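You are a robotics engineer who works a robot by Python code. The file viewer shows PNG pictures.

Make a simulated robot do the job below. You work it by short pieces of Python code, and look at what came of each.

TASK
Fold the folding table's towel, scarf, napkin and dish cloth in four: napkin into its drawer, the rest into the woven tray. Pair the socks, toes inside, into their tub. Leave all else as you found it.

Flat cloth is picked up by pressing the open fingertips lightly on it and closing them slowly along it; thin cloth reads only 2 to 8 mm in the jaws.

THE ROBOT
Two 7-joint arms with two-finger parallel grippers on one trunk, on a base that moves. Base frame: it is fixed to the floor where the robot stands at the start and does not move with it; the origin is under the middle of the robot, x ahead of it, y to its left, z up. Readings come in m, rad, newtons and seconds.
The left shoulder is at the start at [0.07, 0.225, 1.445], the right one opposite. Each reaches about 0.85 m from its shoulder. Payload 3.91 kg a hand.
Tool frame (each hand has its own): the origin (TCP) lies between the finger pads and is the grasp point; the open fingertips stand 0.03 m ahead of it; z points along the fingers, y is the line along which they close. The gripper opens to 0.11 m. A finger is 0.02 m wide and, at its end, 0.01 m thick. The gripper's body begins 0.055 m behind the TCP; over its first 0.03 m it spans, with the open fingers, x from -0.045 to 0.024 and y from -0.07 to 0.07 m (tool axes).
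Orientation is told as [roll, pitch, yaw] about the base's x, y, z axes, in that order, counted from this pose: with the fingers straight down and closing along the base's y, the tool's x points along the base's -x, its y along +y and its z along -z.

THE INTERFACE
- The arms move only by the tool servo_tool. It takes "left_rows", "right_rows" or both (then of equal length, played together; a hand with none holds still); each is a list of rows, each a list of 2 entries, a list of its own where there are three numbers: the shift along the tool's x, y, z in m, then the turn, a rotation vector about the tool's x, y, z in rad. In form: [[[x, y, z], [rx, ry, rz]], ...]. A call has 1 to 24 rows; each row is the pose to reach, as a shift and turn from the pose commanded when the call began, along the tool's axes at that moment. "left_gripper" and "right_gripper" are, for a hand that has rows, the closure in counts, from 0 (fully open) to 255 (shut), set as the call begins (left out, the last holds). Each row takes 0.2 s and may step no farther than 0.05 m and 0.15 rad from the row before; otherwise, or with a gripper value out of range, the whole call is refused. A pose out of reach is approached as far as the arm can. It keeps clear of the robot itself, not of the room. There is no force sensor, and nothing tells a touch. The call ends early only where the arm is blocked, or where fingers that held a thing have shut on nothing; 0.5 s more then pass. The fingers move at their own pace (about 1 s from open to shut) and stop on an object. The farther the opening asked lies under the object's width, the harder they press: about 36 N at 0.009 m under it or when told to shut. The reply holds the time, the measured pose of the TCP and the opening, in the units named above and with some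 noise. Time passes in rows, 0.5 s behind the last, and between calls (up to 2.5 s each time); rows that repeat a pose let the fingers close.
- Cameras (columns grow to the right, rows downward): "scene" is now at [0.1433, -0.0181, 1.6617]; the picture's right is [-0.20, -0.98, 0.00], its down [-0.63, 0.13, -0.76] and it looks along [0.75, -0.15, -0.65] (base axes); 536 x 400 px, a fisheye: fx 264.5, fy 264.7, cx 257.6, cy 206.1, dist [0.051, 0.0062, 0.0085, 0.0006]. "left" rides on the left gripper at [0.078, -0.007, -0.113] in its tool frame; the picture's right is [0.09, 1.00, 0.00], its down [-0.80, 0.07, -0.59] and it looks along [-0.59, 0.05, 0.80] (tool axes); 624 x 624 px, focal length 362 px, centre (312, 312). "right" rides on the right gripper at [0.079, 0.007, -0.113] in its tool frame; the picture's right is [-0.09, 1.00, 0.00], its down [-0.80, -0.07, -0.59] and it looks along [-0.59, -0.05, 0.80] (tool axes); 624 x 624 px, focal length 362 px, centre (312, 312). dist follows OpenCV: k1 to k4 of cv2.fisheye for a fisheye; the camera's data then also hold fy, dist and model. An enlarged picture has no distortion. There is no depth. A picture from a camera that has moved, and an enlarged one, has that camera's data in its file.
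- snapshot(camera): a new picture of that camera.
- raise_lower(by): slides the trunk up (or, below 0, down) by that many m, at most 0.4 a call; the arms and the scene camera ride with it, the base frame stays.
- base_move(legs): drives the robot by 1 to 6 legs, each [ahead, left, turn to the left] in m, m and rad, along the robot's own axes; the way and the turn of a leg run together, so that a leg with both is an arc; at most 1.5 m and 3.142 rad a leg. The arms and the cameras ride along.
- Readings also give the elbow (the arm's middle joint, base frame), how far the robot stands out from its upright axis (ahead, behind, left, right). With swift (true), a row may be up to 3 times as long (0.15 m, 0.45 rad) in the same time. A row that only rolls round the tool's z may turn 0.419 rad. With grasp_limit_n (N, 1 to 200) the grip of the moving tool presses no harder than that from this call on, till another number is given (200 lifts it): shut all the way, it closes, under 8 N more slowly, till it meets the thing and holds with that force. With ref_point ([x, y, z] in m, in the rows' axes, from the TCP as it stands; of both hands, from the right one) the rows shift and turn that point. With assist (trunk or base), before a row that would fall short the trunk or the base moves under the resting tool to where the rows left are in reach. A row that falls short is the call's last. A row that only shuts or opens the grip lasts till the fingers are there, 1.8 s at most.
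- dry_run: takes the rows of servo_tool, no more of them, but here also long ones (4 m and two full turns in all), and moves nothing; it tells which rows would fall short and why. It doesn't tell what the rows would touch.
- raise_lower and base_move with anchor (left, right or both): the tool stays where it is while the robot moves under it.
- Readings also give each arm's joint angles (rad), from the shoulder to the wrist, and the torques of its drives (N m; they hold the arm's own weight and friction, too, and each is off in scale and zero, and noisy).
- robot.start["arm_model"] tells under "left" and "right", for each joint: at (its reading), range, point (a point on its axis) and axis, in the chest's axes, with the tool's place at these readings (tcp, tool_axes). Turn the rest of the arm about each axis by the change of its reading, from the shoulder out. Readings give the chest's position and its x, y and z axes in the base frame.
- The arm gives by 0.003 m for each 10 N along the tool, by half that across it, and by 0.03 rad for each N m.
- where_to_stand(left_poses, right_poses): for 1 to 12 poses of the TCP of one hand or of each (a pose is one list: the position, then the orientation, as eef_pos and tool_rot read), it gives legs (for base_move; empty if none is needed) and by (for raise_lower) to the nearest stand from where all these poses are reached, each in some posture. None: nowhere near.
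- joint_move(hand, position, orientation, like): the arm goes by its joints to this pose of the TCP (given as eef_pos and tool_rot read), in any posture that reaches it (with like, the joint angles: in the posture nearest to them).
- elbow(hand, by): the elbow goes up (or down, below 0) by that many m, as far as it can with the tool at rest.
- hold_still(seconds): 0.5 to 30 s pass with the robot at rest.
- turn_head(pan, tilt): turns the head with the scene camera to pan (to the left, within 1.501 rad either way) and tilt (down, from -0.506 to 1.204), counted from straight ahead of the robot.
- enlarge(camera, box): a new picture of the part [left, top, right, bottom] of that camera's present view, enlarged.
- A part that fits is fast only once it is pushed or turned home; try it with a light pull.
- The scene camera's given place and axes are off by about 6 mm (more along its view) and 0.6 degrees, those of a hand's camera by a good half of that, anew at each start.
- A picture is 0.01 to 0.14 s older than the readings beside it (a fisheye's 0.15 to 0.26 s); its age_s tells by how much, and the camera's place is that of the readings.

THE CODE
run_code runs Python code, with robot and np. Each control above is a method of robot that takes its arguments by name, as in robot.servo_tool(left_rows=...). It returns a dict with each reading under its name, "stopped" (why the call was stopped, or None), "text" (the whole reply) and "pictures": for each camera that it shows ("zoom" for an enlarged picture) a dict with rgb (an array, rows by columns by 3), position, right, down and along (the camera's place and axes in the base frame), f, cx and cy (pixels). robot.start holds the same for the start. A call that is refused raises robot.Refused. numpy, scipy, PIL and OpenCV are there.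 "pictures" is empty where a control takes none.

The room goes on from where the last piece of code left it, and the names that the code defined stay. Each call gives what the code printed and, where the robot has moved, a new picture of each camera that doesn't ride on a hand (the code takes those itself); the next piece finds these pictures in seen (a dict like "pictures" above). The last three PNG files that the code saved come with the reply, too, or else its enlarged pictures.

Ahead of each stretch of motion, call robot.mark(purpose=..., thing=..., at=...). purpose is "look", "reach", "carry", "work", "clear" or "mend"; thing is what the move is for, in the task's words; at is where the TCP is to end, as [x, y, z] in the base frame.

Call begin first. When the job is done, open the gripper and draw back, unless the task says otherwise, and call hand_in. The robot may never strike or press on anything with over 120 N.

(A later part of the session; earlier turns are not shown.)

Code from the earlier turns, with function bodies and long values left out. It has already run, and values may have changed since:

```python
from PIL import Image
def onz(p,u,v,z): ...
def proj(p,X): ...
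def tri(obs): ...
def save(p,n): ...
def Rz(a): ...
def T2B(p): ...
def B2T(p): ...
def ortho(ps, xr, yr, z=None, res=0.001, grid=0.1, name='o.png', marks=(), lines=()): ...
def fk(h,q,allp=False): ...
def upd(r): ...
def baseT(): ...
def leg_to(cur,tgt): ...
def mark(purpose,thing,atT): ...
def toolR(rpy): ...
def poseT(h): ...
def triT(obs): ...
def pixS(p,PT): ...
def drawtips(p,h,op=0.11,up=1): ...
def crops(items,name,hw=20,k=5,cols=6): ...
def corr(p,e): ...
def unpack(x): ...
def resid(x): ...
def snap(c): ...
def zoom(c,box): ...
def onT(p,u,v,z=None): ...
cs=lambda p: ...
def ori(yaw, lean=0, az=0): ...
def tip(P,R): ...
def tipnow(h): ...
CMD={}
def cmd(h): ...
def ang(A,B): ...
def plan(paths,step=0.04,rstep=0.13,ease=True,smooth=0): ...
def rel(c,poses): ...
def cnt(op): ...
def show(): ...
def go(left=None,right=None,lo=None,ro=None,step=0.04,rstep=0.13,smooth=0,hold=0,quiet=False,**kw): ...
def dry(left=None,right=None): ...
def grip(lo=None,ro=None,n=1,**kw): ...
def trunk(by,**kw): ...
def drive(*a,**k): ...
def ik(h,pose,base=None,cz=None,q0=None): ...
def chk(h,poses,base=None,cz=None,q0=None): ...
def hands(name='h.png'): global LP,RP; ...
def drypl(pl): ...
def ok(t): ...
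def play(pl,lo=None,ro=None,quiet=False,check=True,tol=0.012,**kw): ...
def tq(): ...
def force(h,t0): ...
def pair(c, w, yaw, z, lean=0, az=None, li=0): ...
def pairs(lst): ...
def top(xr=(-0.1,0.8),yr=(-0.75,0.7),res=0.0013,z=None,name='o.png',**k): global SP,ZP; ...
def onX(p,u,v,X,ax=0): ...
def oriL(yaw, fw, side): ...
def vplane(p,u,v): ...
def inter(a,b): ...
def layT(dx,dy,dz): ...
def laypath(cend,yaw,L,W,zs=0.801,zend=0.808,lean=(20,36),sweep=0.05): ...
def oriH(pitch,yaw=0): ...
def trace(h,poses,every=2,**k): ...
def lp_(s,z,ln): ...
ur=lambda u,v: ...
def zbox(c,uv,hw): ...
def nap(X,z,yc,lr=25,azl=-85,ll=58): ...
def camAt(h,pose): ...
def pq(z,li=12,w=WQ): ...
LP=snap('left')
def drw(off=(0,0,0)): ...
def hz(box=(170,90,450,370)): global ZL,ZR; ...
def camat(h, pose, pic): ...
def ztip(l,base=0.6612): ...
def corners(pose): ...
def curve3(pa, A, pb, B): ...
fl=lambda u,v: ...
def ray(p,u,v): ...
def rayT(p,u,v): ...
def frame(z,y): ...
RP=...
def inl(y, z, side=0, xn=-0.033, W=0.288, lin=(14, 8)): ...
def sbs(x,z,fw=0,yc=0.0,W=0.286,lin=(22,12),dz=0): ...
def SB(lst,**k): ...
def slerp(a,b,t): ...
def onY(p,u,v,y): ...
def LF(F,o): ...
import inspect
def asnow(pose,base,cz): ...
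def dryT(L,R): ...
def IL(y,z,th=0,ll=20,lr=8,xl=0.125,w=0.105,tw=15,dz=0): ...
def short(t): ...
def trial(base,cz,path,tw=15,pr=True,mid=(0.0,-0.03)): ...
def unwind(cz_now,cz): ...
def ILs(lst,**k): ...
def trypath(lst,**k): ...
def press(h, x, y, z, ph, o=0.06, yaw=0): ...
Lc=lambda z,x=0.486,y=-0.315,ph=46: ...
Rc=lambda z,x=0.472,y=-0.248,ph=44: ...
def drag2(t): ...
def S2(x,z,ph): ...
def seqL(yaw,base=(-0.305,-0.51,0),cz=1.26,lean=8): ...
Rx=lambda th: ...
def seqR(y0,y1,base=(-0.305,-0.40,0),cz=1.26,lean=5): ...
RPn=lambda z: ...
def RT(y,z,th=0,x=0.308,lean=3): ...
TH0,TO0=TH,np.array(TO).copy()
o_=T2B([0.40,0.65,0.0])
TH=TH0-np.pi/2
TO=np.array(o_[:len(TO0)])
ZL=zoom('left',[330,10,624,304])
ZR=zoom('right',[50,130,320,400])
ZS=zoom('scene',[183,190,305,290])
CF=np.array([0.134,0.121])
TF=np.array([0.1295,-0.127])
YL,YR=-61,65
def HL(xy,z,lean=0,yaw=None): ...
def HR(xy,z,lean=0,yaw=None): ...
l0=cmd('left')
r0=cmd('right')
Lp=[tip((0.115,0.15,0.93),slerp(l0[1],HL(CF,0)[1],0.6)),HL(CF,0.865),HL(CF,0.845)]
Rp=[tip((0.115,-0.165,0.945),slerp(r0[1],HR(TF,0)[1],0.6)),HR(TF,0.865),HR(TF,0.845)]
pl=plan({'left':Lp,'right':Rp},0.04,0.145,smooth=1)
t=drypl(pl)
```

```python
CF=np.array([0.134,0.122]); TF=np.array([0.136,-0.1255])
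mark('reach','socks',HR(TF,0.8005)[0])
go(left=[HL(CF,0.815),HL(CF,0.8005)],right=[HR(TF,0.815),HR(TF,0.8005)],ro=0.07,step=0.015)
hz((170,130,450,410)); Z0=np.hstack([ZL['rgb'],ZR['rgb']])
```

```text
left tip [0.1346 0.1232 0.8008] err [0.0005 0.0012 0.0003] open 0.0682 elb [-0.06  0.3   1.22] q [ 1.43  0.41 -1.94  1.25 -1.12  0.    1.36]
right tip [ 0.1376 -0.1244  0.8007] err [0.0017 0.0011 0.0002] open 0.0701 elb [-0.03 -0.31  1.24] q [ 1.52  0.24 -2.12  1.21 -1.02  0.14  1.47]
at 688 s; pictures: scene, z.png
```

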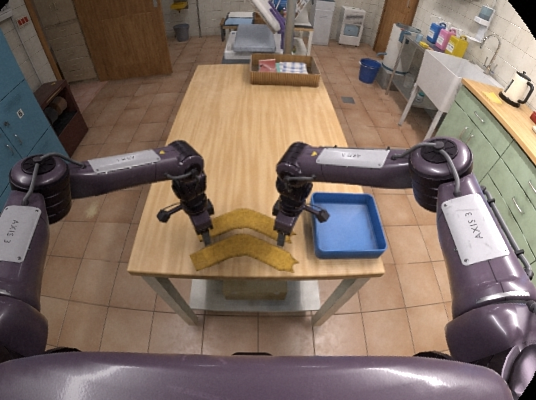

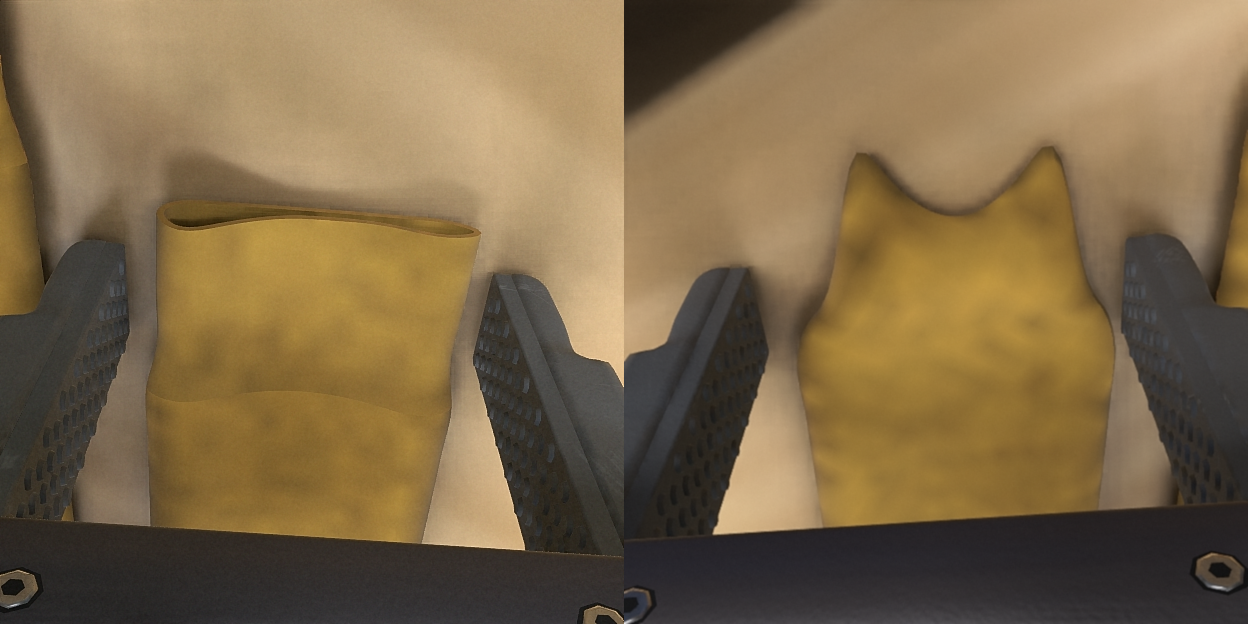

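```python
grip(lo=0,ro=0,grasp_limit_n=6)
hands(); ZS=zoom('scene',[183,190,305,290]); save(ZS,'zs.png')
```

```text
left tip [0.1347 0.1239 0.8007] err [0.0007 0.0019 0.0002] open 0.0062 elb [-0.06  0.3   1.22] q [ 1.42  0.41 -1.94  1.24 -1.12  0.    1.35]
right tip [ 0.1378 -0.1244  0.8006] err [0.0017 0.0011 0.0001] open 0.0055 elb [-0.03 -0.31  1.24] q [ 1.51  0.25 -2.12  1.22 -1.02  0.12  1.47]
at 693 s; pictures: scene, h.png, zs.png
```

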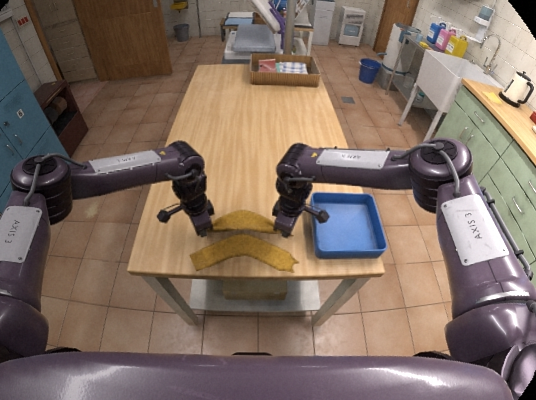

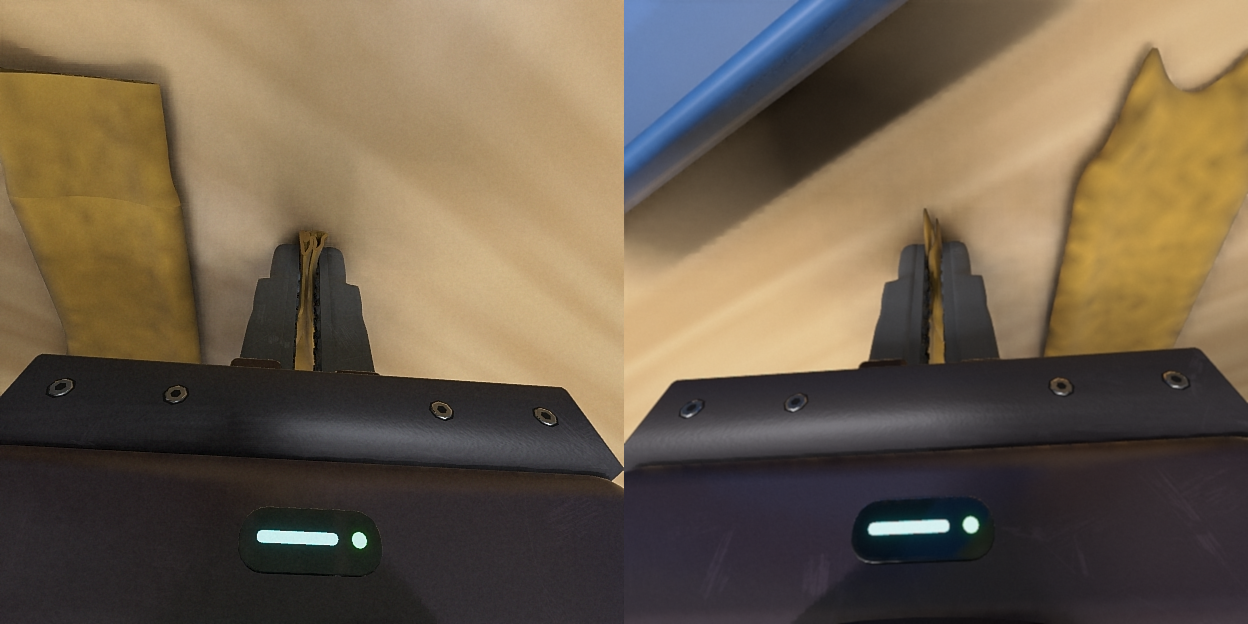

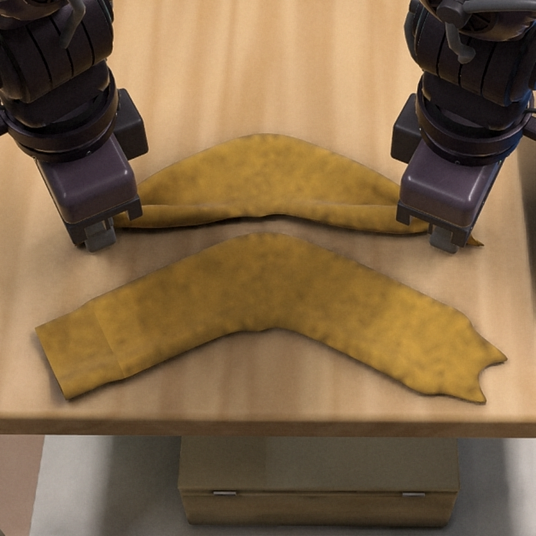

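```python
arc=[(0,0.82),(-0.015,0.85),(-0.047,0.862),(-0.075,0.848),(-0.091,0.822),(-0.093,0.809)]
mark('carry','socks',HR(TF+[-0.093,0],0.809)[0])
go(left=[HL(CF+[d,0],z) for d,z in arc],right=[HR(TF+[d,0],z) for d,z in arc],step=0.018,smooth=1)
hands(); ZS=zoom('scene',[183,190,305,290]); save(ZS,'zs.png')
```

```text
left tip [0.0411 0.1238 0.8095] err [0.0001 0.0017 0.0005] open 0.0062 elb [-0.08  0.35  1.23] q [ 1.44  0.6  -1.94  1.68 -1.13 -0.16  1.56]
right tip [ 0.044  -0.1248  0.8091] err [0.0011 0.0008 0.0001] open 0.0055 elb [-0.05 -0.35  1.25] q [ 1.54  0.41 -2.09  1.64 -1.04 -0.07  1.67]
at 696 s; pictures: scene, h.png, zs.png
```

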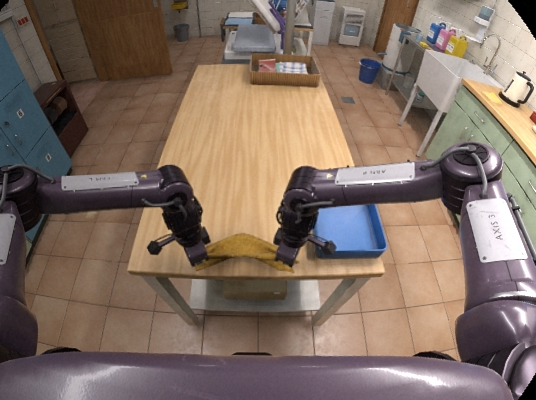

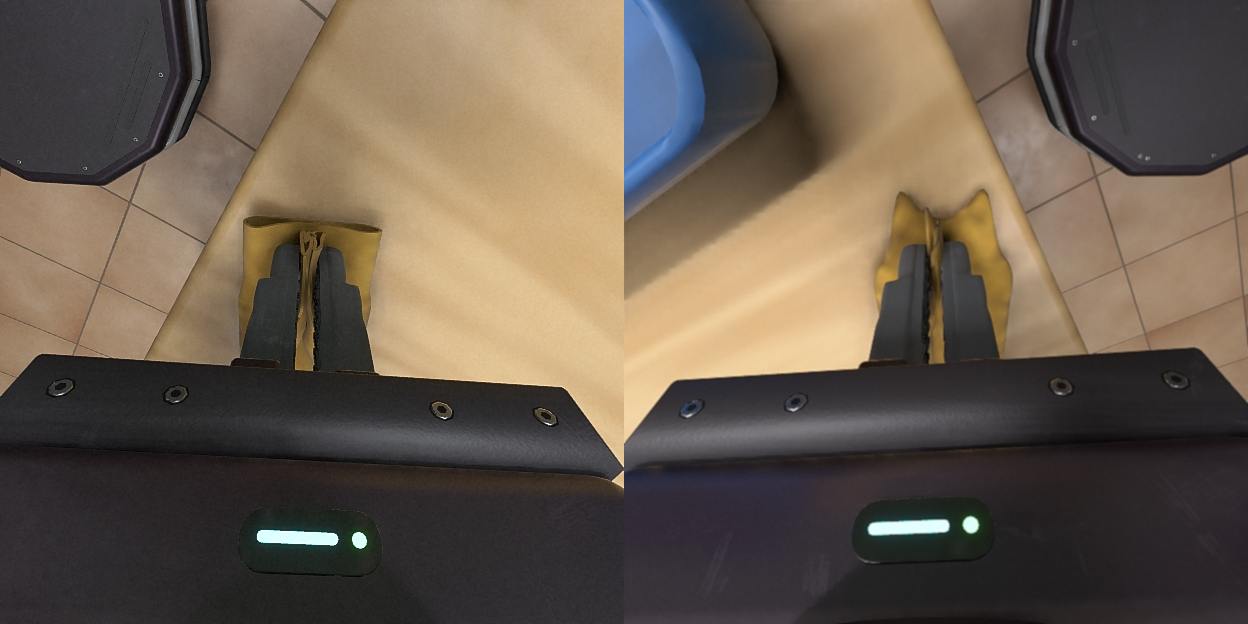

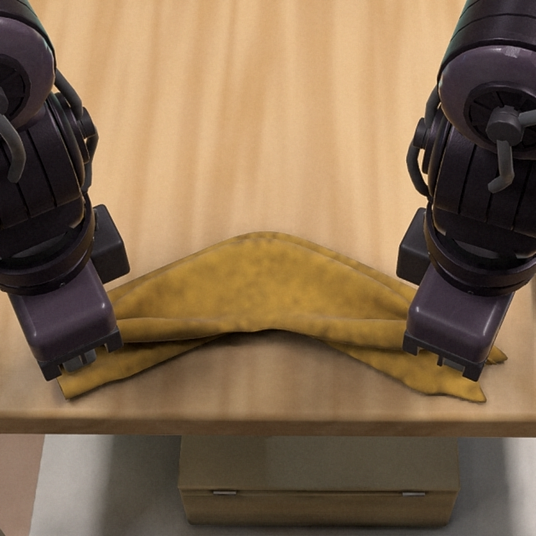

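```python
mark('clear','socks',HR(TF+[-0.093,0],0.809)[0])
grip(lo=0.08,ro=0.08)
hz((170,130,450,410)); ZS=zoom('scene',[183,200,305,290]); save(ZS,'zs.png')
```

```text
left tip [0.0412 0.1235 0.8093] err [0.0003 0.0014 0.0003] open 0.0797 elb [-0.08  0.35  1.23] q [ 1.44  0.6  -1.94  1.68 -1.13 -0.16  1.56]
right tip [ 0.0436 -0.1247  0.8092] err [0.0005 0.001  0.0002] open 0.0794 elb [-0.05 -0.35  1.25] q [ 1.54  0.41 -2.09  1.65 -1.04 -0.07  1.67]
at 697 s; pictures: scene, z.png, zs.png
```

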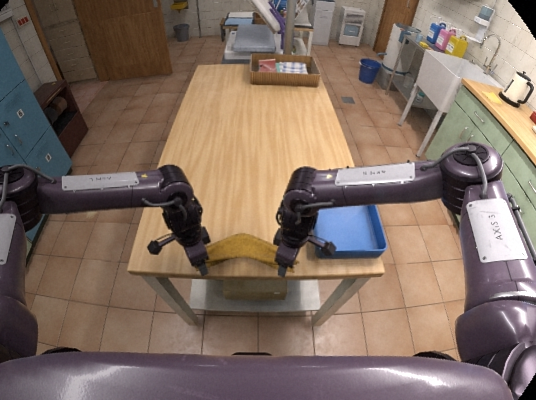

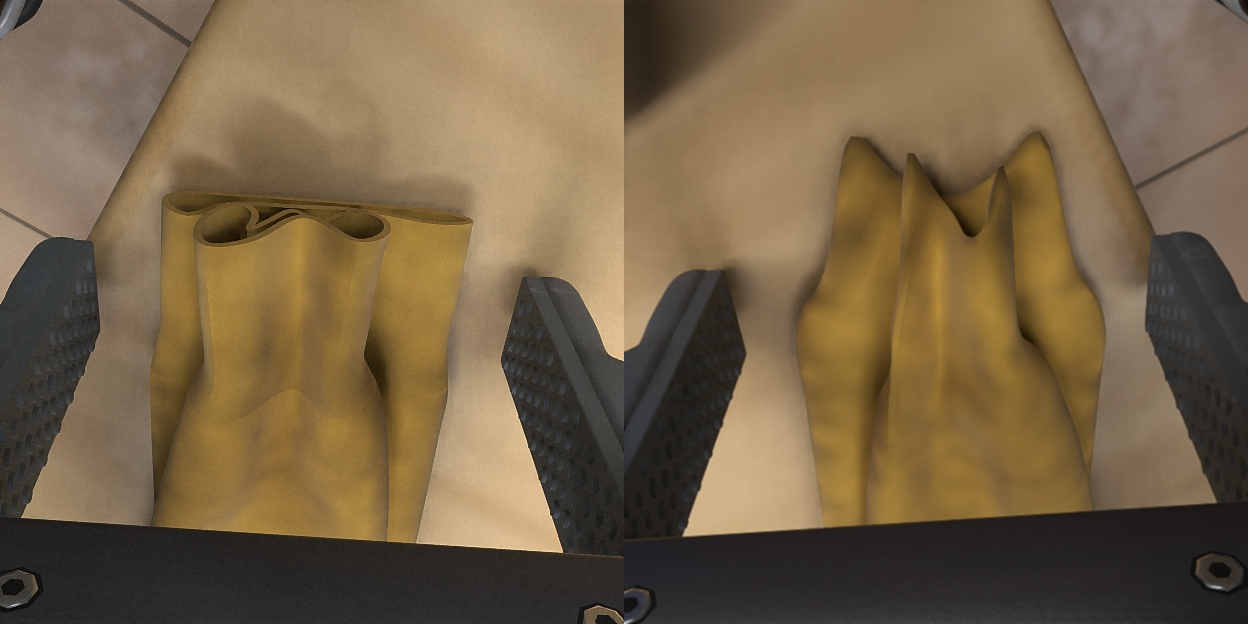

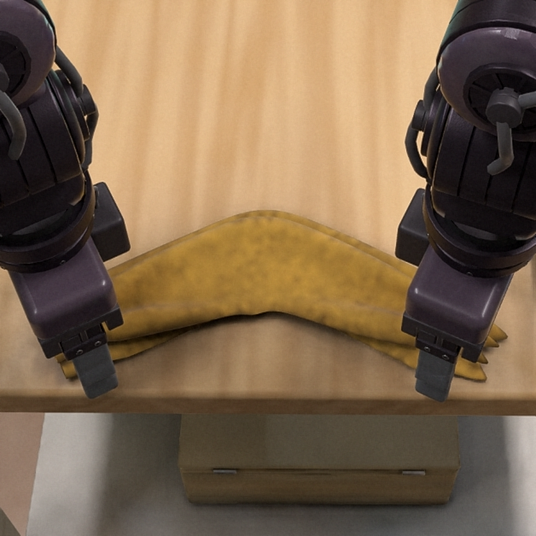

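```python
U=lambda a:np.array([np.cos(np.radians(a)),np.sin(np.radians(a))])
P1=np.array([0.078,-0.041]); G0=np.array([0.041,-0.124])
f1=[(G0,0.8045,22,65),(P1-0.078*U(65),0.848,2,68),(P1-0.047*U(65),0.877,-22,74),(P1-0.005*U(65),0.887,-45,82),(P1+0.028*U(92),0.874,-58,89),(P1+0.05*U(92),0.852,-62,92),(P1+0.056*U(92),0.838,-62,92)]
F1=[HR(*p) for p in f1]
C0=np.array([0.041,0.124]); P2=np.array([0.072,0.058])
f2=[(C0,0.85,-52,117),(C0,0.809,-48,119),(P2+0.06*U(117),0.85,-20,115),(P2+0.025*U(110),0.88,15,105),(P2-0.02*U(92),0.875,42,95),(P2-0.045*U(92),0.85,48,92)]
F2=[HR(*p) for p in f2]
tubp=[HR((0.09,0.0),0.9,0,90),HR((0.14,-0.31),0.93,0,90),HR((0.14,-0.31),0.82,0,90)]
Lpark=tip((0.08,0.27,0.95),ori(-80,10,0))
for base in((-0.40,0.17,0),(-0.40,0.23,0),(-0.43,0.23,0)):
    seq=[asnow(p,base,1.27) for p in F1+F2+tubp]
    print(base,short(dryT([Lpark]*len(seq),seq)))
chk('right',F1+F2+tubp,base=(-0.40,0.23,0))
print('body corners at grip',np.round(corners(F1[0]),3))
SP=snap('scene'); ZS=zoom('scene',[300,180,400,270]); save(ZS,'zs.png'); hands()
```

```text
(-0.4, 0.17, 0) right hand would fall short: row 5, 6, 7, 8, 9, 10 (row 5: joint 3, 5 at its end (1 is at the shoulder); short by 0.04 m and 0.244 rad
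(-0.4, 0.23, 0) right hand would fall short: row 5, 6, 7, 8, 9 (row 5: joint 3, 5 at its end (1 is at the shoulder); short by 0.032 m and 0.209 rad
(-0.43, 0.23, 0) right hand would fall short: row 5, 6, 7, 8, 9 (row 5: joint 3, 5 at its end (1 is at the shoulder); short by 0.04 m and 0.244 rad
right [ 0.036 -0.134  0.832] err 0.0000 [ 1.56  1.27 -2.24  1.64 -0.63  0.22  0.82] elbow [-0.23 -0.28  1.26]
right [ 0.045 -0.113  0.878] err 0.0000 [ 1.74  1.07 -2.24  1.73 -1.02  0.02  1.02] elbow [-0.17 -0.25  1.28]
right [ 0.061 -0.073  0.905] err 0.0000 [ 1.74  0.61 -2.25  1.61 -1.36  0.    1.24] elbow [-0.08 -0.15  1.3 ]
right [ 0.079 -0.025  0.908] err 0.0000 [ 1.73  0.01 -2.54  1.35 -1.45  0.23  1.32] elbow [-0.03  0.01  1.3 ]
right [0.077 0.012 0.89 ] err 0.0423 [ 1.68 -0.09 -2.55  1.37 -1.45  0.13  1.36] elbow [-0.03  0.04  1.29]
right [0.075 0.035 0.866] err 0.0569 [ 1.6  -0.15 -2.55  1.31 -1.45  0.08  1.36] elbow [-0.03  0.06  1.26]
right [0.075 0.041 0.852] err 0.0584 [ 1.55 -0.17 -2.55  1.25 -1.45  0.06  1.34] elbow [-0.04  0.07  1.25]
right [0.03  0.145 0.868] err 0.0266 [ 1.63 -0.38 -2.48  1.46 -1.45 -0.03  1.36] elbow [-0.06  0.13  1.27]
right [0.03  0.143 0.829] err 0.0083 [ 1.49 -0.38 -2.5   1.34 -1.45 -0.12  1.3 ] elbow [-0.06  0.13  1.23]
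right [0.04  0.121 0.878] err 0.0000 [ 1.76  0.1  -2.3   1.71 -1.16 -0.05  1.13] elbow [-0.03 -0.01  1.31]
right [0.065 0.074 0.909] err 0.0000 [ 1.8   0.68 -2.25  1.74 -0.83  0.28  0.8 ] elbow [-0.09 -0.17  1.31]
right [0.074 0.018 0.897] err 0.0000 [ 1.63  0.98 -2.23  1.58 -0.54  0.65  0.66] elbow [-0.15 -0.23  1.27]
right [ 0.074 -0.009  0.87 ] err 0.0000 [ 1.5   1.01 -2.21  1.46 -0.42  0.77  0.63] elbow [-0.16 -0.24  1.25]
right [0.09 0.   0.93] err 0.0000 [ 1.91  0.66 -2.32  1.71 -1.01  0.19  1.  ] elbow [-0.09 -0.17  1.34]
right [ 0.14 -0.31  0.96] err 0.0000 [ 1.87  0.84 -2.55  0.92 -1.05  0.6   0.15] elbow [-0.13 -0.21  1.32]
right [ 0.14 -0.31  0.85] err 0.0000 [ 1.53  0.76 -2.47  0.73 -0.83  0.62  0.23] elbow [-0.1  -0.19  1.25]
body corners at grip [[-0.018 -0.085  0.9  ]
 [-0.045 -0.143  0.874]
 [-0.023 -0.096  0.928]
 [-0.05  -0.154  0.902]
 [ 0.109 -0.145  0.9  ]
 [ 0.082 -0.203  0.874]
 [ 0.104 -0.155  0.928]
 [ 0.077 -0.213  0.902]]
at 697 s; pictures: scene, zs.png, h.png
```

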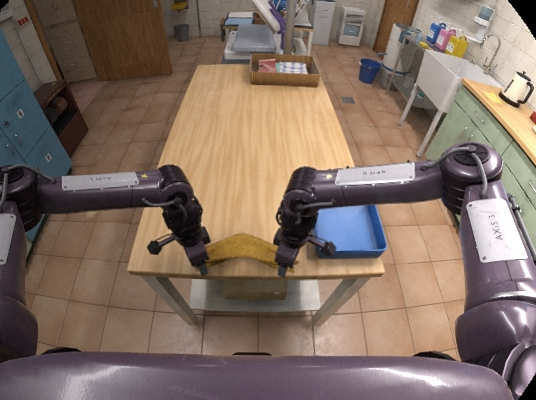

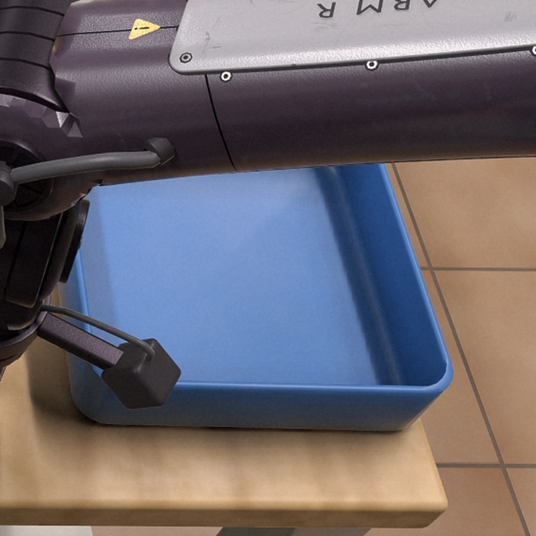

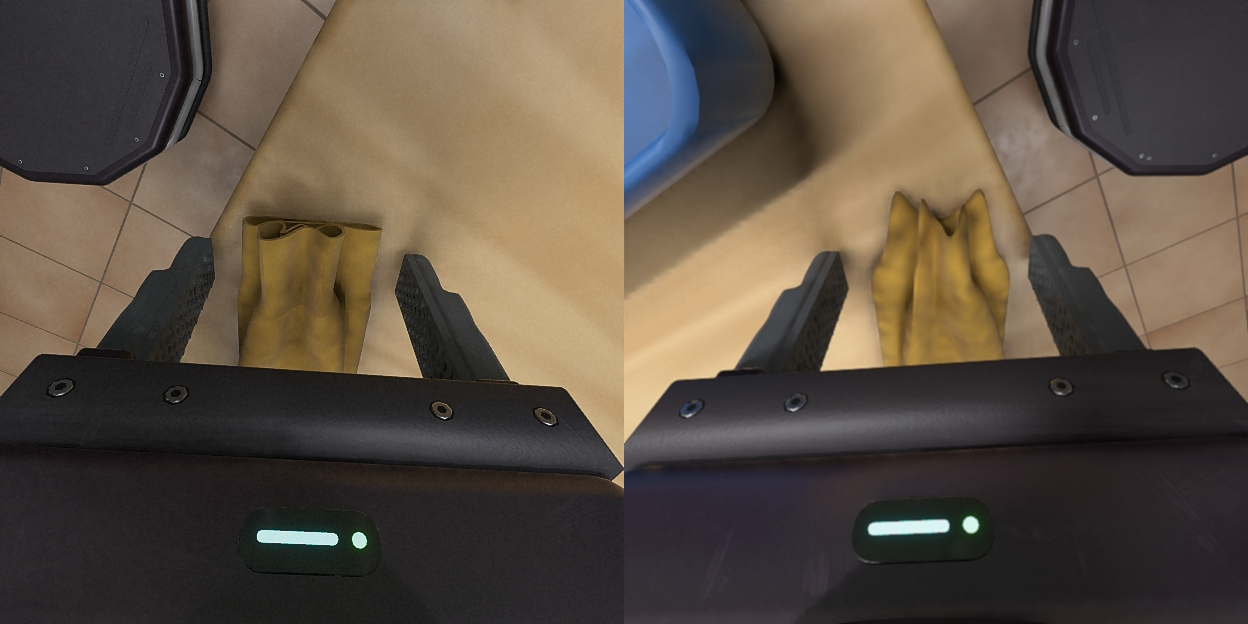

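```python
def mk(fl_=-55,cl=-45):
    f1=[(G0,0.8038,18,65),(P1-0.078*U(65),0.848,0,68),(P1-0.047*U(65),0.877,-22,74),(P1-0.005*U(65),0.887,-42,82),(P1+0.028*U(92),0.874,fl_+3,89),(P1+0.05*U(92),0.852,fl_,92),(P1+0.056*U(92),0.838,fl_,92)]
    f2=[(C0,0.85,cl,117),(C0,0.809,cl,119),(P2+0.06*U(117),0.85,-20,115),(P2+0.025*U(110),0.88,15,105),(P2-0.02*U(92),0.875,42,95),(P2-0.045*U(92),0.85,48,92)]
    return [HR(*p) for p in f1],[HR(*p) for p in f2]
for base,cz in(((-0.40,0.23,0),1.35),((-0.38,0.28,0),1.27),((-0.38,0.28,0),1.34),((-0.36,0.24,0),1.34),((-0.36,0.24,0),1.27)):
    for fl_ in(-50,-58):
        F1,F2=mk(fl_); seq=[asnow(p,base,cz) for p in F1+F2+tubp]
        print(base,cz,fl_,short(dryT([Lpark]*len(seq),seq)))
```

```text
(-0.4, 0.23, 0) 1.35 -50 right hand would fall short: row 6, 7, 8, 9 (row 6: joint 3, 5 at its end (1 is at the shoulder); short by 0.012 m and 0.035 rad
(-0.4, 0.23, 0) 1.35 -58 right hand would fall short: row 5, 6, 7, 8, 9 (row 5: joint 3, 5 at its end (1 is at the shoulder); short by 0.021 m and 0.14 rad
(-0.38, 0.28, 0) 1.27 -50 every row is in reach
(-0.38, 0.28, 0) 1.27 -58 right hand would fall short: row 5, 6, 7, 8 (row 5: joint 3, 5 at its end (1 is at the shoulder); short by 0.011 m and 0.105 rad
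(-0.38, 0.28, 0) 1.34 -50 every row is in reach
(-0.38, 0.28, 0) 1.34 -58 right hand would fall short: row 5, 6, 7, 8 (row 5: joint 3, 5 at its end (1 is at the shoulder); short by 0.011 m and 0.087 rad
(-0.36, 0.24, 0) 1.34 -50 right hand would fall short: row 8, 9 (row 8: the arm would meet the robot's body; short by 0.008 m and 0.035 rad
(-0.36, 0.24, 0) 1.34 -58 right hand would fall short: row 5, 6, 7, 8, 9 (row 5: joint 3, 5 at its end (1 is at the shoulder); short by 0.017 m and 0.105 rad
(-0.36, 0.24, 0) 1.27 -50 right hand would fall short: row 8, 9 (row 8: the arm would meet the robot's body; short by 0.006 m and 0.017 rad
(-0.36, 0.24, 0) 1.27 -58 right hand would fall short: row 5, 6, 7, 8, 9 (row 5: joint 3, 5 at its end (1 is at the shoulder); short by 0.011 m and 0.105 rad
at 697 s; pictures: scene
```

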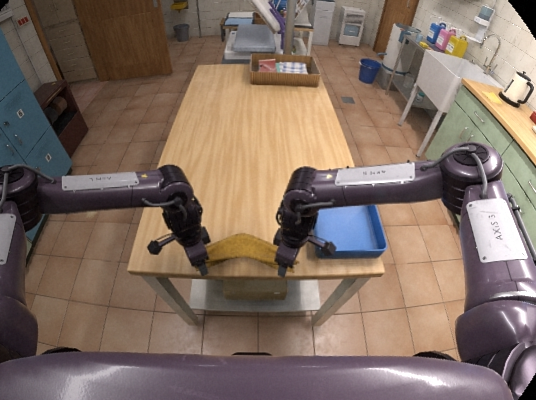

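```python
G0=np.array([0.0425,-0.1245]); g=HR(G0,0.8035,18,65)
print(np.round(corners(g)[[5,7]],3))
mark('reach','socks',g[0])
go(left=[HL((0.041,0.124),0.85),tip((0.06,0.18,0.92),ori(-70,6,0)),tip((0.08,0.22,0.95),ori(-80,10,0))],right=[HR(G0,0.809,8,65),HR(G0,0.808,18,65),g],lo=0.08,ro=0.074,step=0.035)
grip(ro=0,grasp_limit_n=7.8)
ZR=zoom('right',[190,130,430,370]); save(ZR,'z.png'); ZS=zoom('scene',[183,190,325,300]); save(ZS,'zs.png')
```

```text
[[ 0.085 -0.199  0.877]
 [ 0.081 -0.207  0.905]]
left tip [0.08   0.2217 0.9504] err [0.0001 0.0017 0.0004] open 0.0797 elb [-0.16  0.44  1.3 ] q [ 1.76  0.98 -1.9   1.93 -1.26 -0.1   1.1 ]
right tip [ 0.0433 -0.1235  0.8037] err [0.0009 0.0011 0.0003] open 0.0734 elb [-0.09 -0.43  1.24] q [ 1.49  0.69 -2.13  1.82 -0.67 -0.18  1.47]
left tip [0.0798 0.2221 0.9501] err [-0.0001  0.0021  0.0001] open 0.0797 elb [-0.16  0.44  1.3 ] q [ 1.76  0.98 -1.9   1.93 -1.26 -0.1   1.1 ]
right tip [ 0.0437 -0.1235  0.8037] err [0.0011 0.0011 0.0002] open 0.006 elb [-0.09 -0.43  1.24] q [ 1.49  0.69 -2.12  1.82 -0.67 -0.19  1.46]
at 704 s; pictures: scene, z.png, zs.png
```

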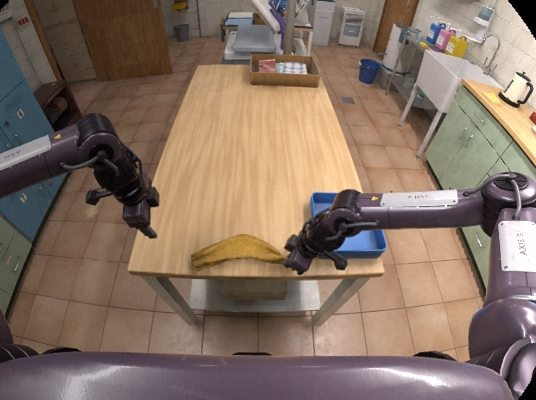

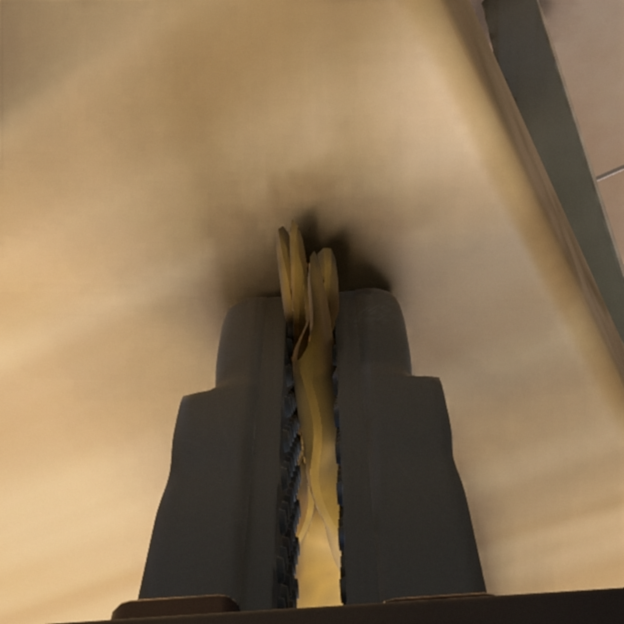

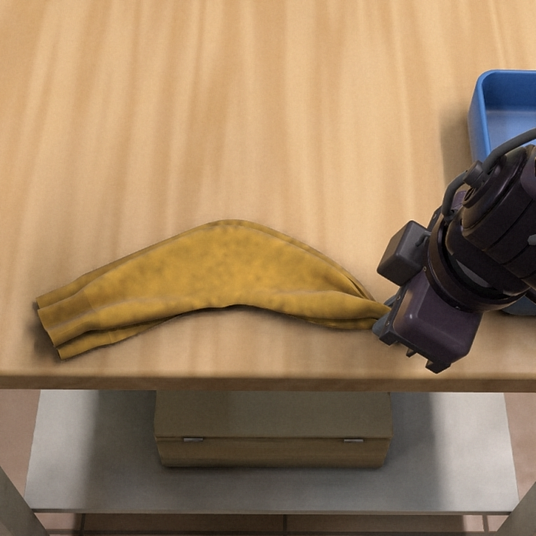

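```python
mark('work','socks',HR(P1+0.056*U(92),0.84,-50,92)[0])
go(right=[HR(G0+0.003*U(65),0.825,10,66),HR(P1-0.076*U(65),0.85,-2,68)],ro=0,step=0.02,grasp_limit_n=12)
ZS0=zoom('scene',[183,190,325,300])
drive([-0.38,0.28,0.0],anchor='right'); show()
SP=snap('scene'); uv=pixS(SP,np.array([0.08,0.0,0.82])); print(uv); ZS=zbox('scene',uv,65); save(ZS,'zs.png'); save(ZS0,'z0.png'); hands()
```

```text
left tip [0.0799 0.2222 0.9502] err [-0.0001  0.0022  0.0002] open 0.0797 elb [-0.16  0.44  1.3 ] q [ 1.76  0.98 -1.9   1.93 -1.27 -0.1   1.1 ]
right tip [ 0.0469 -0.1085  0.8507] err [0.001  0.0014 0.0007] open 0.006 elb [-0.04 -0.34  1.28] q [ 1.63  0.36 -2.06  1.67 -1.13  0.01  1.7 ]
legs [[ 0.022  0.307 -0.009]] base [-0.3831  0.272  -0.0027]
left tip [0.1037 0.5201 0.9502] err [0. 0. 0.] open 0.0797 elb [-0.13  0.74  1.3 ] q [ 1.75  0.98 -1.91  1.92 -1.26 -0.11  1.09]
right tip [ 0.0461 -0.1126  0.8497] err [0. 0. 0.] open 0.006 elb [-0.17 -0.22  1.29] q [ 1.8   1.13 -2.32  1.73 -1.05 -0.    0.96]
[346.495 253.238]
at 713 s; pictures: scene, zs.png, z0.png, h.png
```

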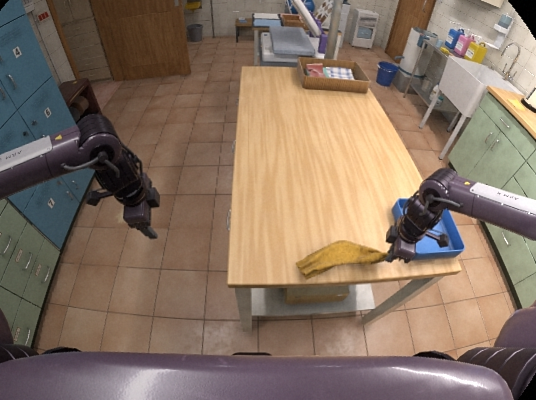

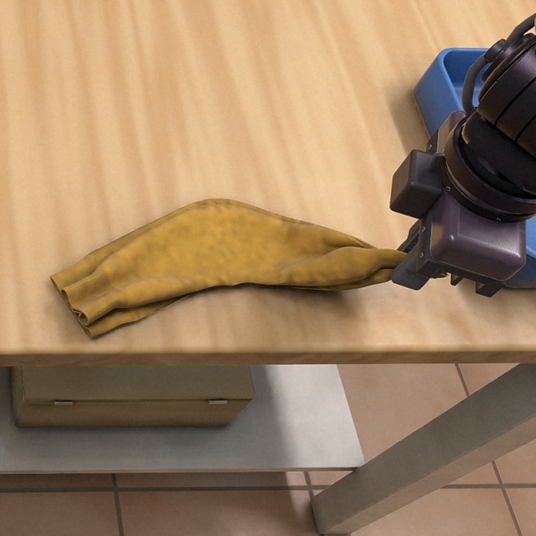

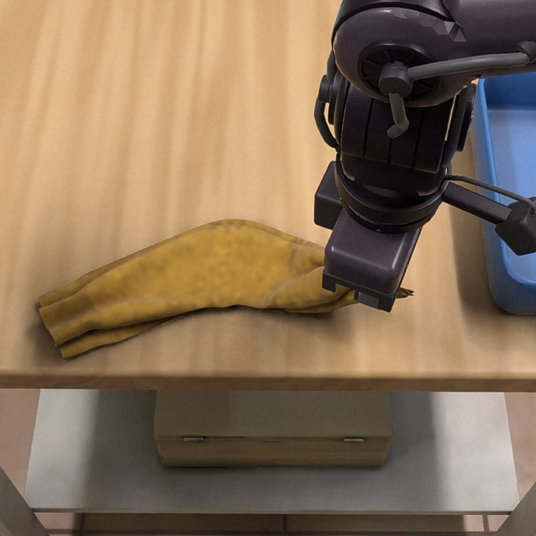

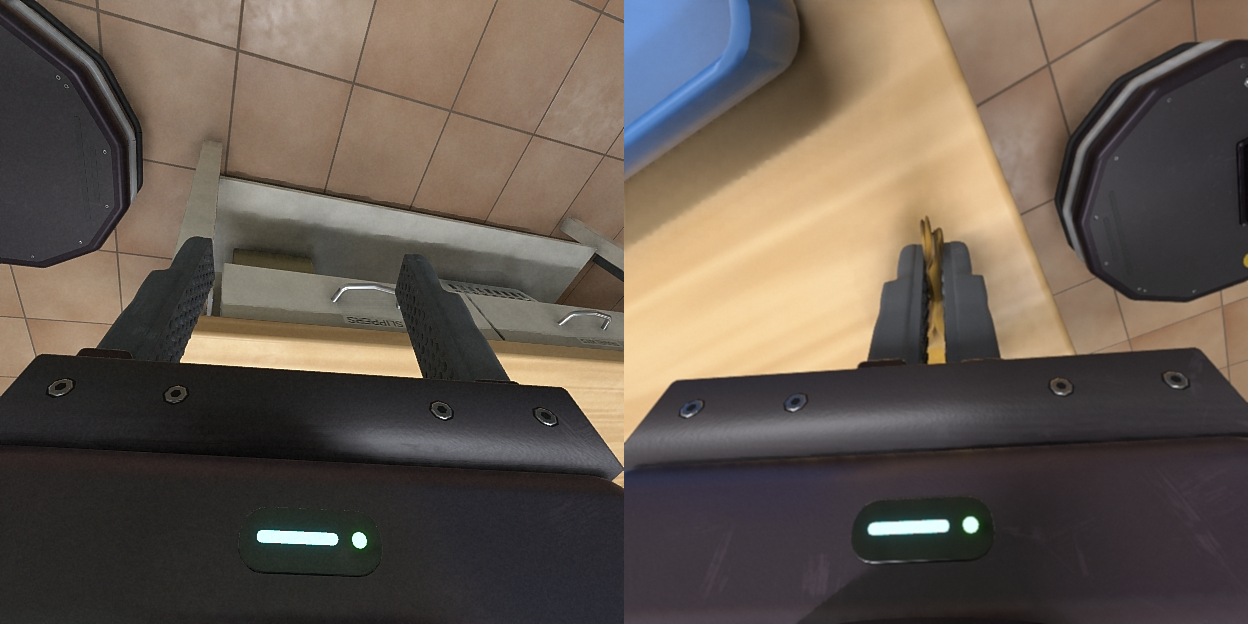

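```python
ortho([ZS],(-0.02,0.2),(-0.15,0.2),z=0.81,res=0.0005,grid=0.05,name='o.png')
F1=[HR(P1-0.047*U(65),0.879,-22,74),HR(P1-0.005*U(65),0.889,-42,82),HR(P1+0.028*U(88),0.877,-50,88)]
go(right=F1,step=0.018,rstep=0.1,smooth=1)
SP=snap('scene'); ZS=zbox('scene',pixS(SP,np.array([0.08,0.0,0.82])),65); save(ZS,'zs.png'); RP=snap('right'); save(RP,'r.png')
```

```text
left tip [0.1033 0.5209 0.9499] err [0. 0. 0.] open 0.0797 elb [-0.13  0.74  1.3 ] q [ 1.76  0.98 -1.9   1.93 -1.26 -0.11  1.1 ]
right tip [ 0.079  -0.0124  0.8769] err [-0.0001  0.0003  0.0002] open 0.0067 elb [-0.01  0.06  1.3 ] q [ 1.7   0.01 -2.56  1.45 -1.46  0.1   1.37]
at 715 s; pictures: scene, o.png, zs.png, r.png
```

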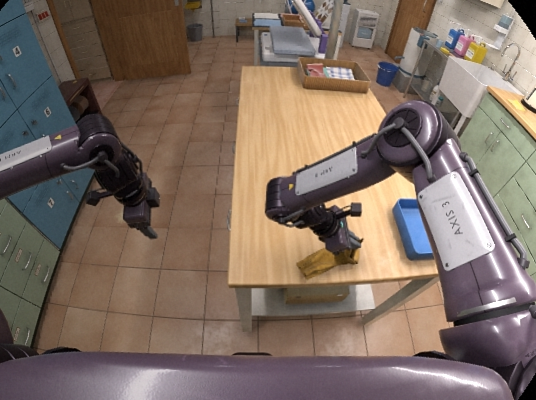

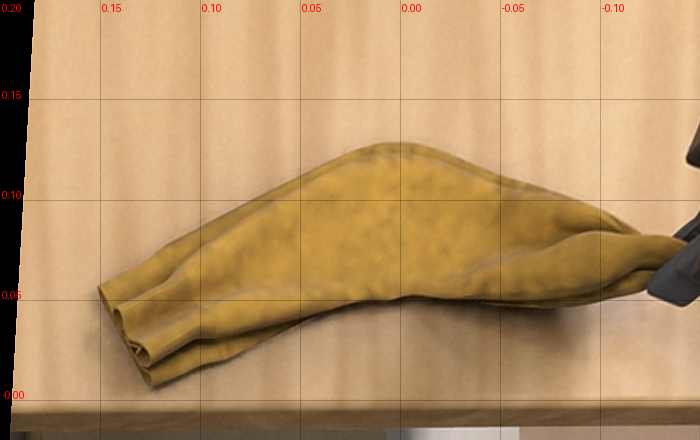

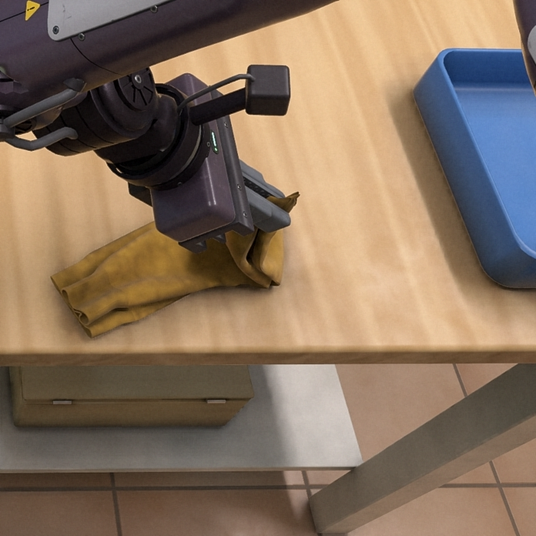

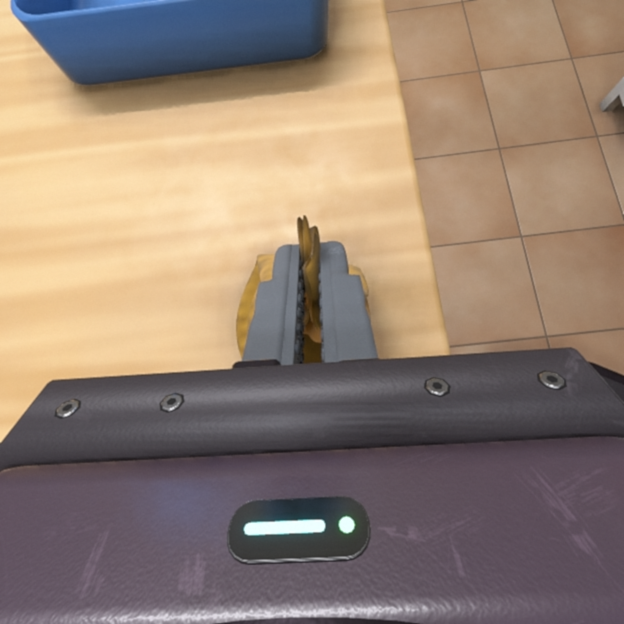

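```python
for ln in(-52,-50,-48,-46):
    F1=[HR((0.081,0.012),0.862,-49,90),HR((0.081,0.026),0.846,ln,92)]
    t=drypl(plan({'right':F1},0.015,0.1)); print(ln,short(t))
    if ok(t): break
go(right=F1,step=0.015,rstep=0.1)
SP=snap('scene'); ZS=zbox('scene',pixS(SP,np.array([0.08,0.03,0.82])),50); save(ZS,'zs.png'); ZR=zoom('right',[170,130,450,410]); save(ZR,'r.png')
```

```text
-52 every row is in reach
left tip [0.1034 0.521  0.95  ] err [0. 0. 0.] open 0.0797 elb [-0.13  0.74  1.3 ] q [ 1.76  0.98 -1.9   1.93 -1.26 -0.11  1.1 ]
right tip [0.0803 0.0254 0.845 ] err [-0.001  -0.0014 -0.0001] open 0.0065 elb [-0.01  0.09  1.26] q [ 1.59 -0.1  -2.56  1.34 -1.46  0.08  1.37]
at 717 s; pictures: scene, zs.png, r.png
```

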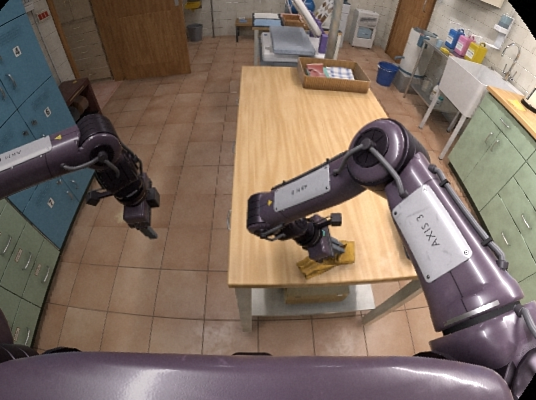

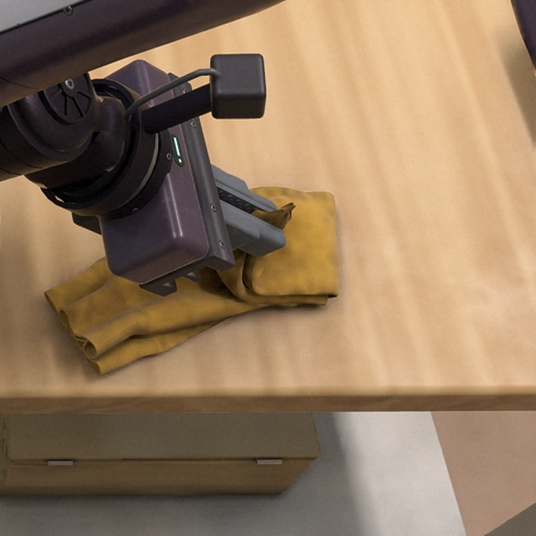

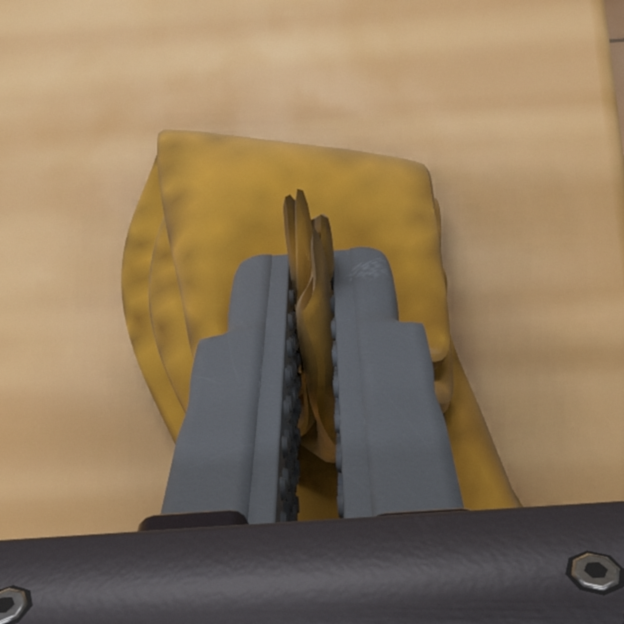

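```python
for ln in(-52,-50,-48,-46,-44):
    F1=[HR((0.079,0.046),0.841,ln,95)]
    t=drypl(plan({'right':F1+[HR((0.07,0.075),0.885,-42,105)]},0.015,0.1)); print(ln,short(t))
    if ok(t): break
go(right=F1,step=0.012,rstep=0.1,quiet=True)
ZS0=zbox('scene',pixS(SP,np.array([0.08,0.03,0.82])),50)
mark('clear','socks',HR((0.06,0.09),0.89,-40,108)[0])
grip(ro=0.074,quiet=True)
go(right=[HR((0.074,0.062),0.868,-44,100),HR((0.06,0.09),0.89,-38,108)],step=0.02)
SP=snap('scene'); ZS=zbox('scene',pixS(SP,np.array([0.08,0.03,0.82])),50); save(np.hstack([ZS0['rgb'],ZS['rgb']]),'zs.png'); ZR=zoom('right',[150,100,470,420]); save(ZR,'r.png')
```

```text
-52 every row is in reach
left tip [0.1033 0.521  0.95  ] err [0. 0. 0.] open 0.0797 elb [-0.13  0.74  1.3 ] q [ 1.76  0.98 -1.91  1.92 -1.26 -0.11  1.1 ]
right tip [0.0599 0.0899 0.8902] err [-0.0002 -0.0001  0.0002] open 0.0744 elb [-0.02  0.08  1.34] q [ 1.86 -0.07 -2.44  1.76 -1.31  0.03  1.39]
at 723 s; pictures: scene, zs.png, r.png
```

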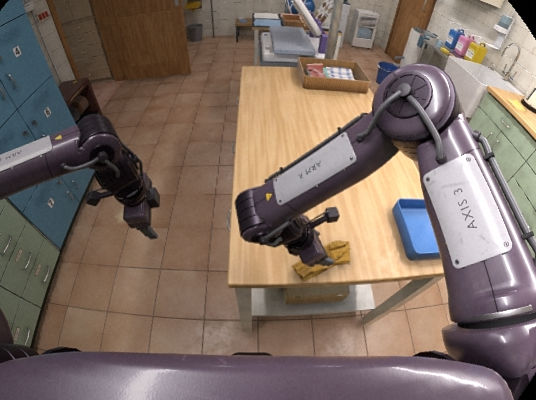

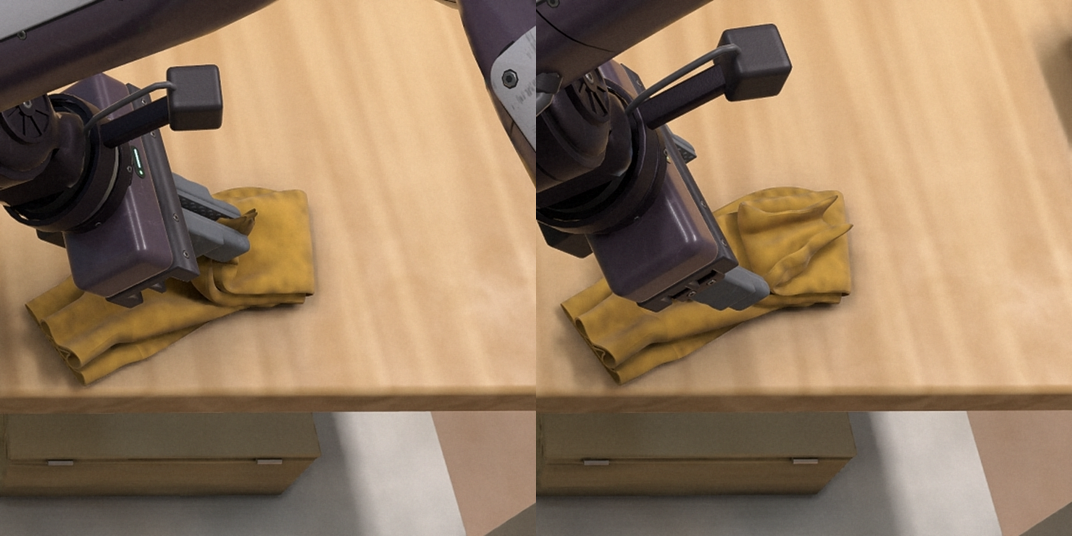

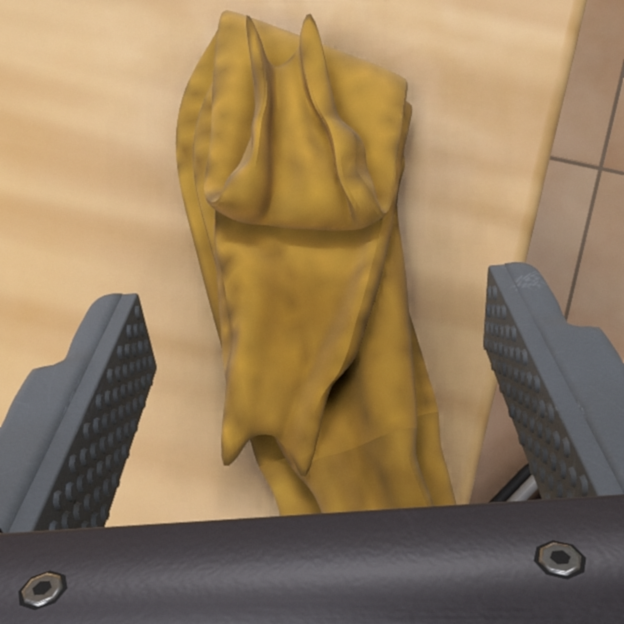

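```python
ZS=zbox('scene',pixS(SP,np.array([0.08,0.05,0.82])),40); save(ZS,'zs.png')
ZS1=zbox('scene',pixS(SP,np.array([0.08,0.03,0.82])),50)
for n,a,b in(('tip far',(247,15),(300,195)),('tip near',(309,14),(317,225)),('hinge far',(207,195),(203,203)),('hinge near',(388,210),(237,288)),('fold far',(223,12),(304,190)),('fold near',(408,85),(314,294))): print(n,*triT([(ZR,*a),(ZS1,*b)]))
for n,uv in(('F tip far',(226,464)),('F tip near',(304,473))): print(n,np.round(onT(ZR,*uv,z=0.825),3))
for n,uv in(('cuff far',(24,306)),('cuff near',(86,383))): print(n,np.round(onT(ZS1,*uv,z=0.803),4))
```

```text
tip far [ 0.1085 -0.0046  0.8345] [0.0003 0.0003]
tip near [ 0.0908 -0.012   0.8297] [0.0006 0.0006]
hinge far [0.1111 0.0494 0.8195] [0.0003 0.0003]
hinge near [0.0513 0.0427 0.8279] [0.0005 0.0005]
fold far [ 0.1237 -0.0164  0.8128] [0.0009 0.0009]
fold near [ 0.0559 -0.0079  0.8091] [0.0015 0.0015]
F tip far [0.082 0.133 0.825]
F tip near [0.057 0.13  0.825]
cuff far [0.0508 0.1623 0.803 ]
cuff near [0.0042 0.1307 0.803 ]
at 723 s; pictures: zs.png
```

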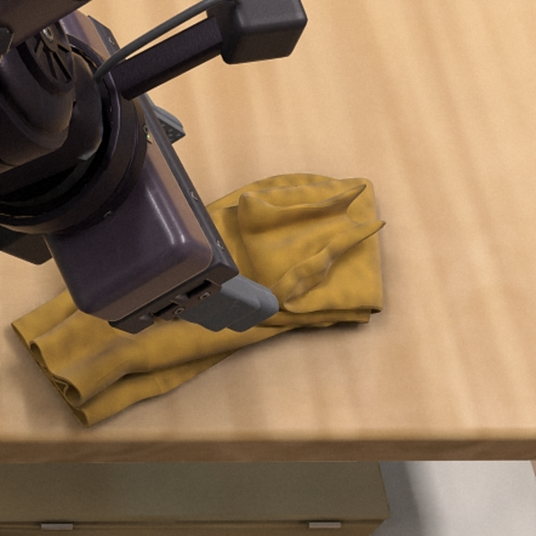

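```python
ZRa=ZR
CG=np.array([0.036,0.133])
for ln in(-45,-42,-39,-36):
    pp=[HR(CG+0.012*U(124),0.845,ln,124),HR(CG,0.8078,ln,124)]
    t=drypl(plan({'right':pp},0.02,0.1)); print(ln,short(t))
    if ok(t): break
LN=ln
mark('mend','socks',pp[-1][0])
go(right=pp[0],step=0.025)
ZR=zoom('right',[150,100,470,420]); save(ZR,'r.png')
```

```text
-45 every row is in reach
left tip [0.1034 0.5209 0.9499] err [0. 0. 0.] open 0.0797 elb [-0.13  0.74  1.3 ] q [ 1.76  0.97 -1.9   1.92 -1.26 -0.11  1.1 ]
right tip [0.0284 0.1428 0.8446] err [-0.001  -0.0001 -0.0005] open 0.0744 elb [-0.03  0.16  1.29] q [ 1.68 -0.34 -2.49  1.71 -1.4  -0.14  1.46]
at 724 s; pictures: scene, r.png
```

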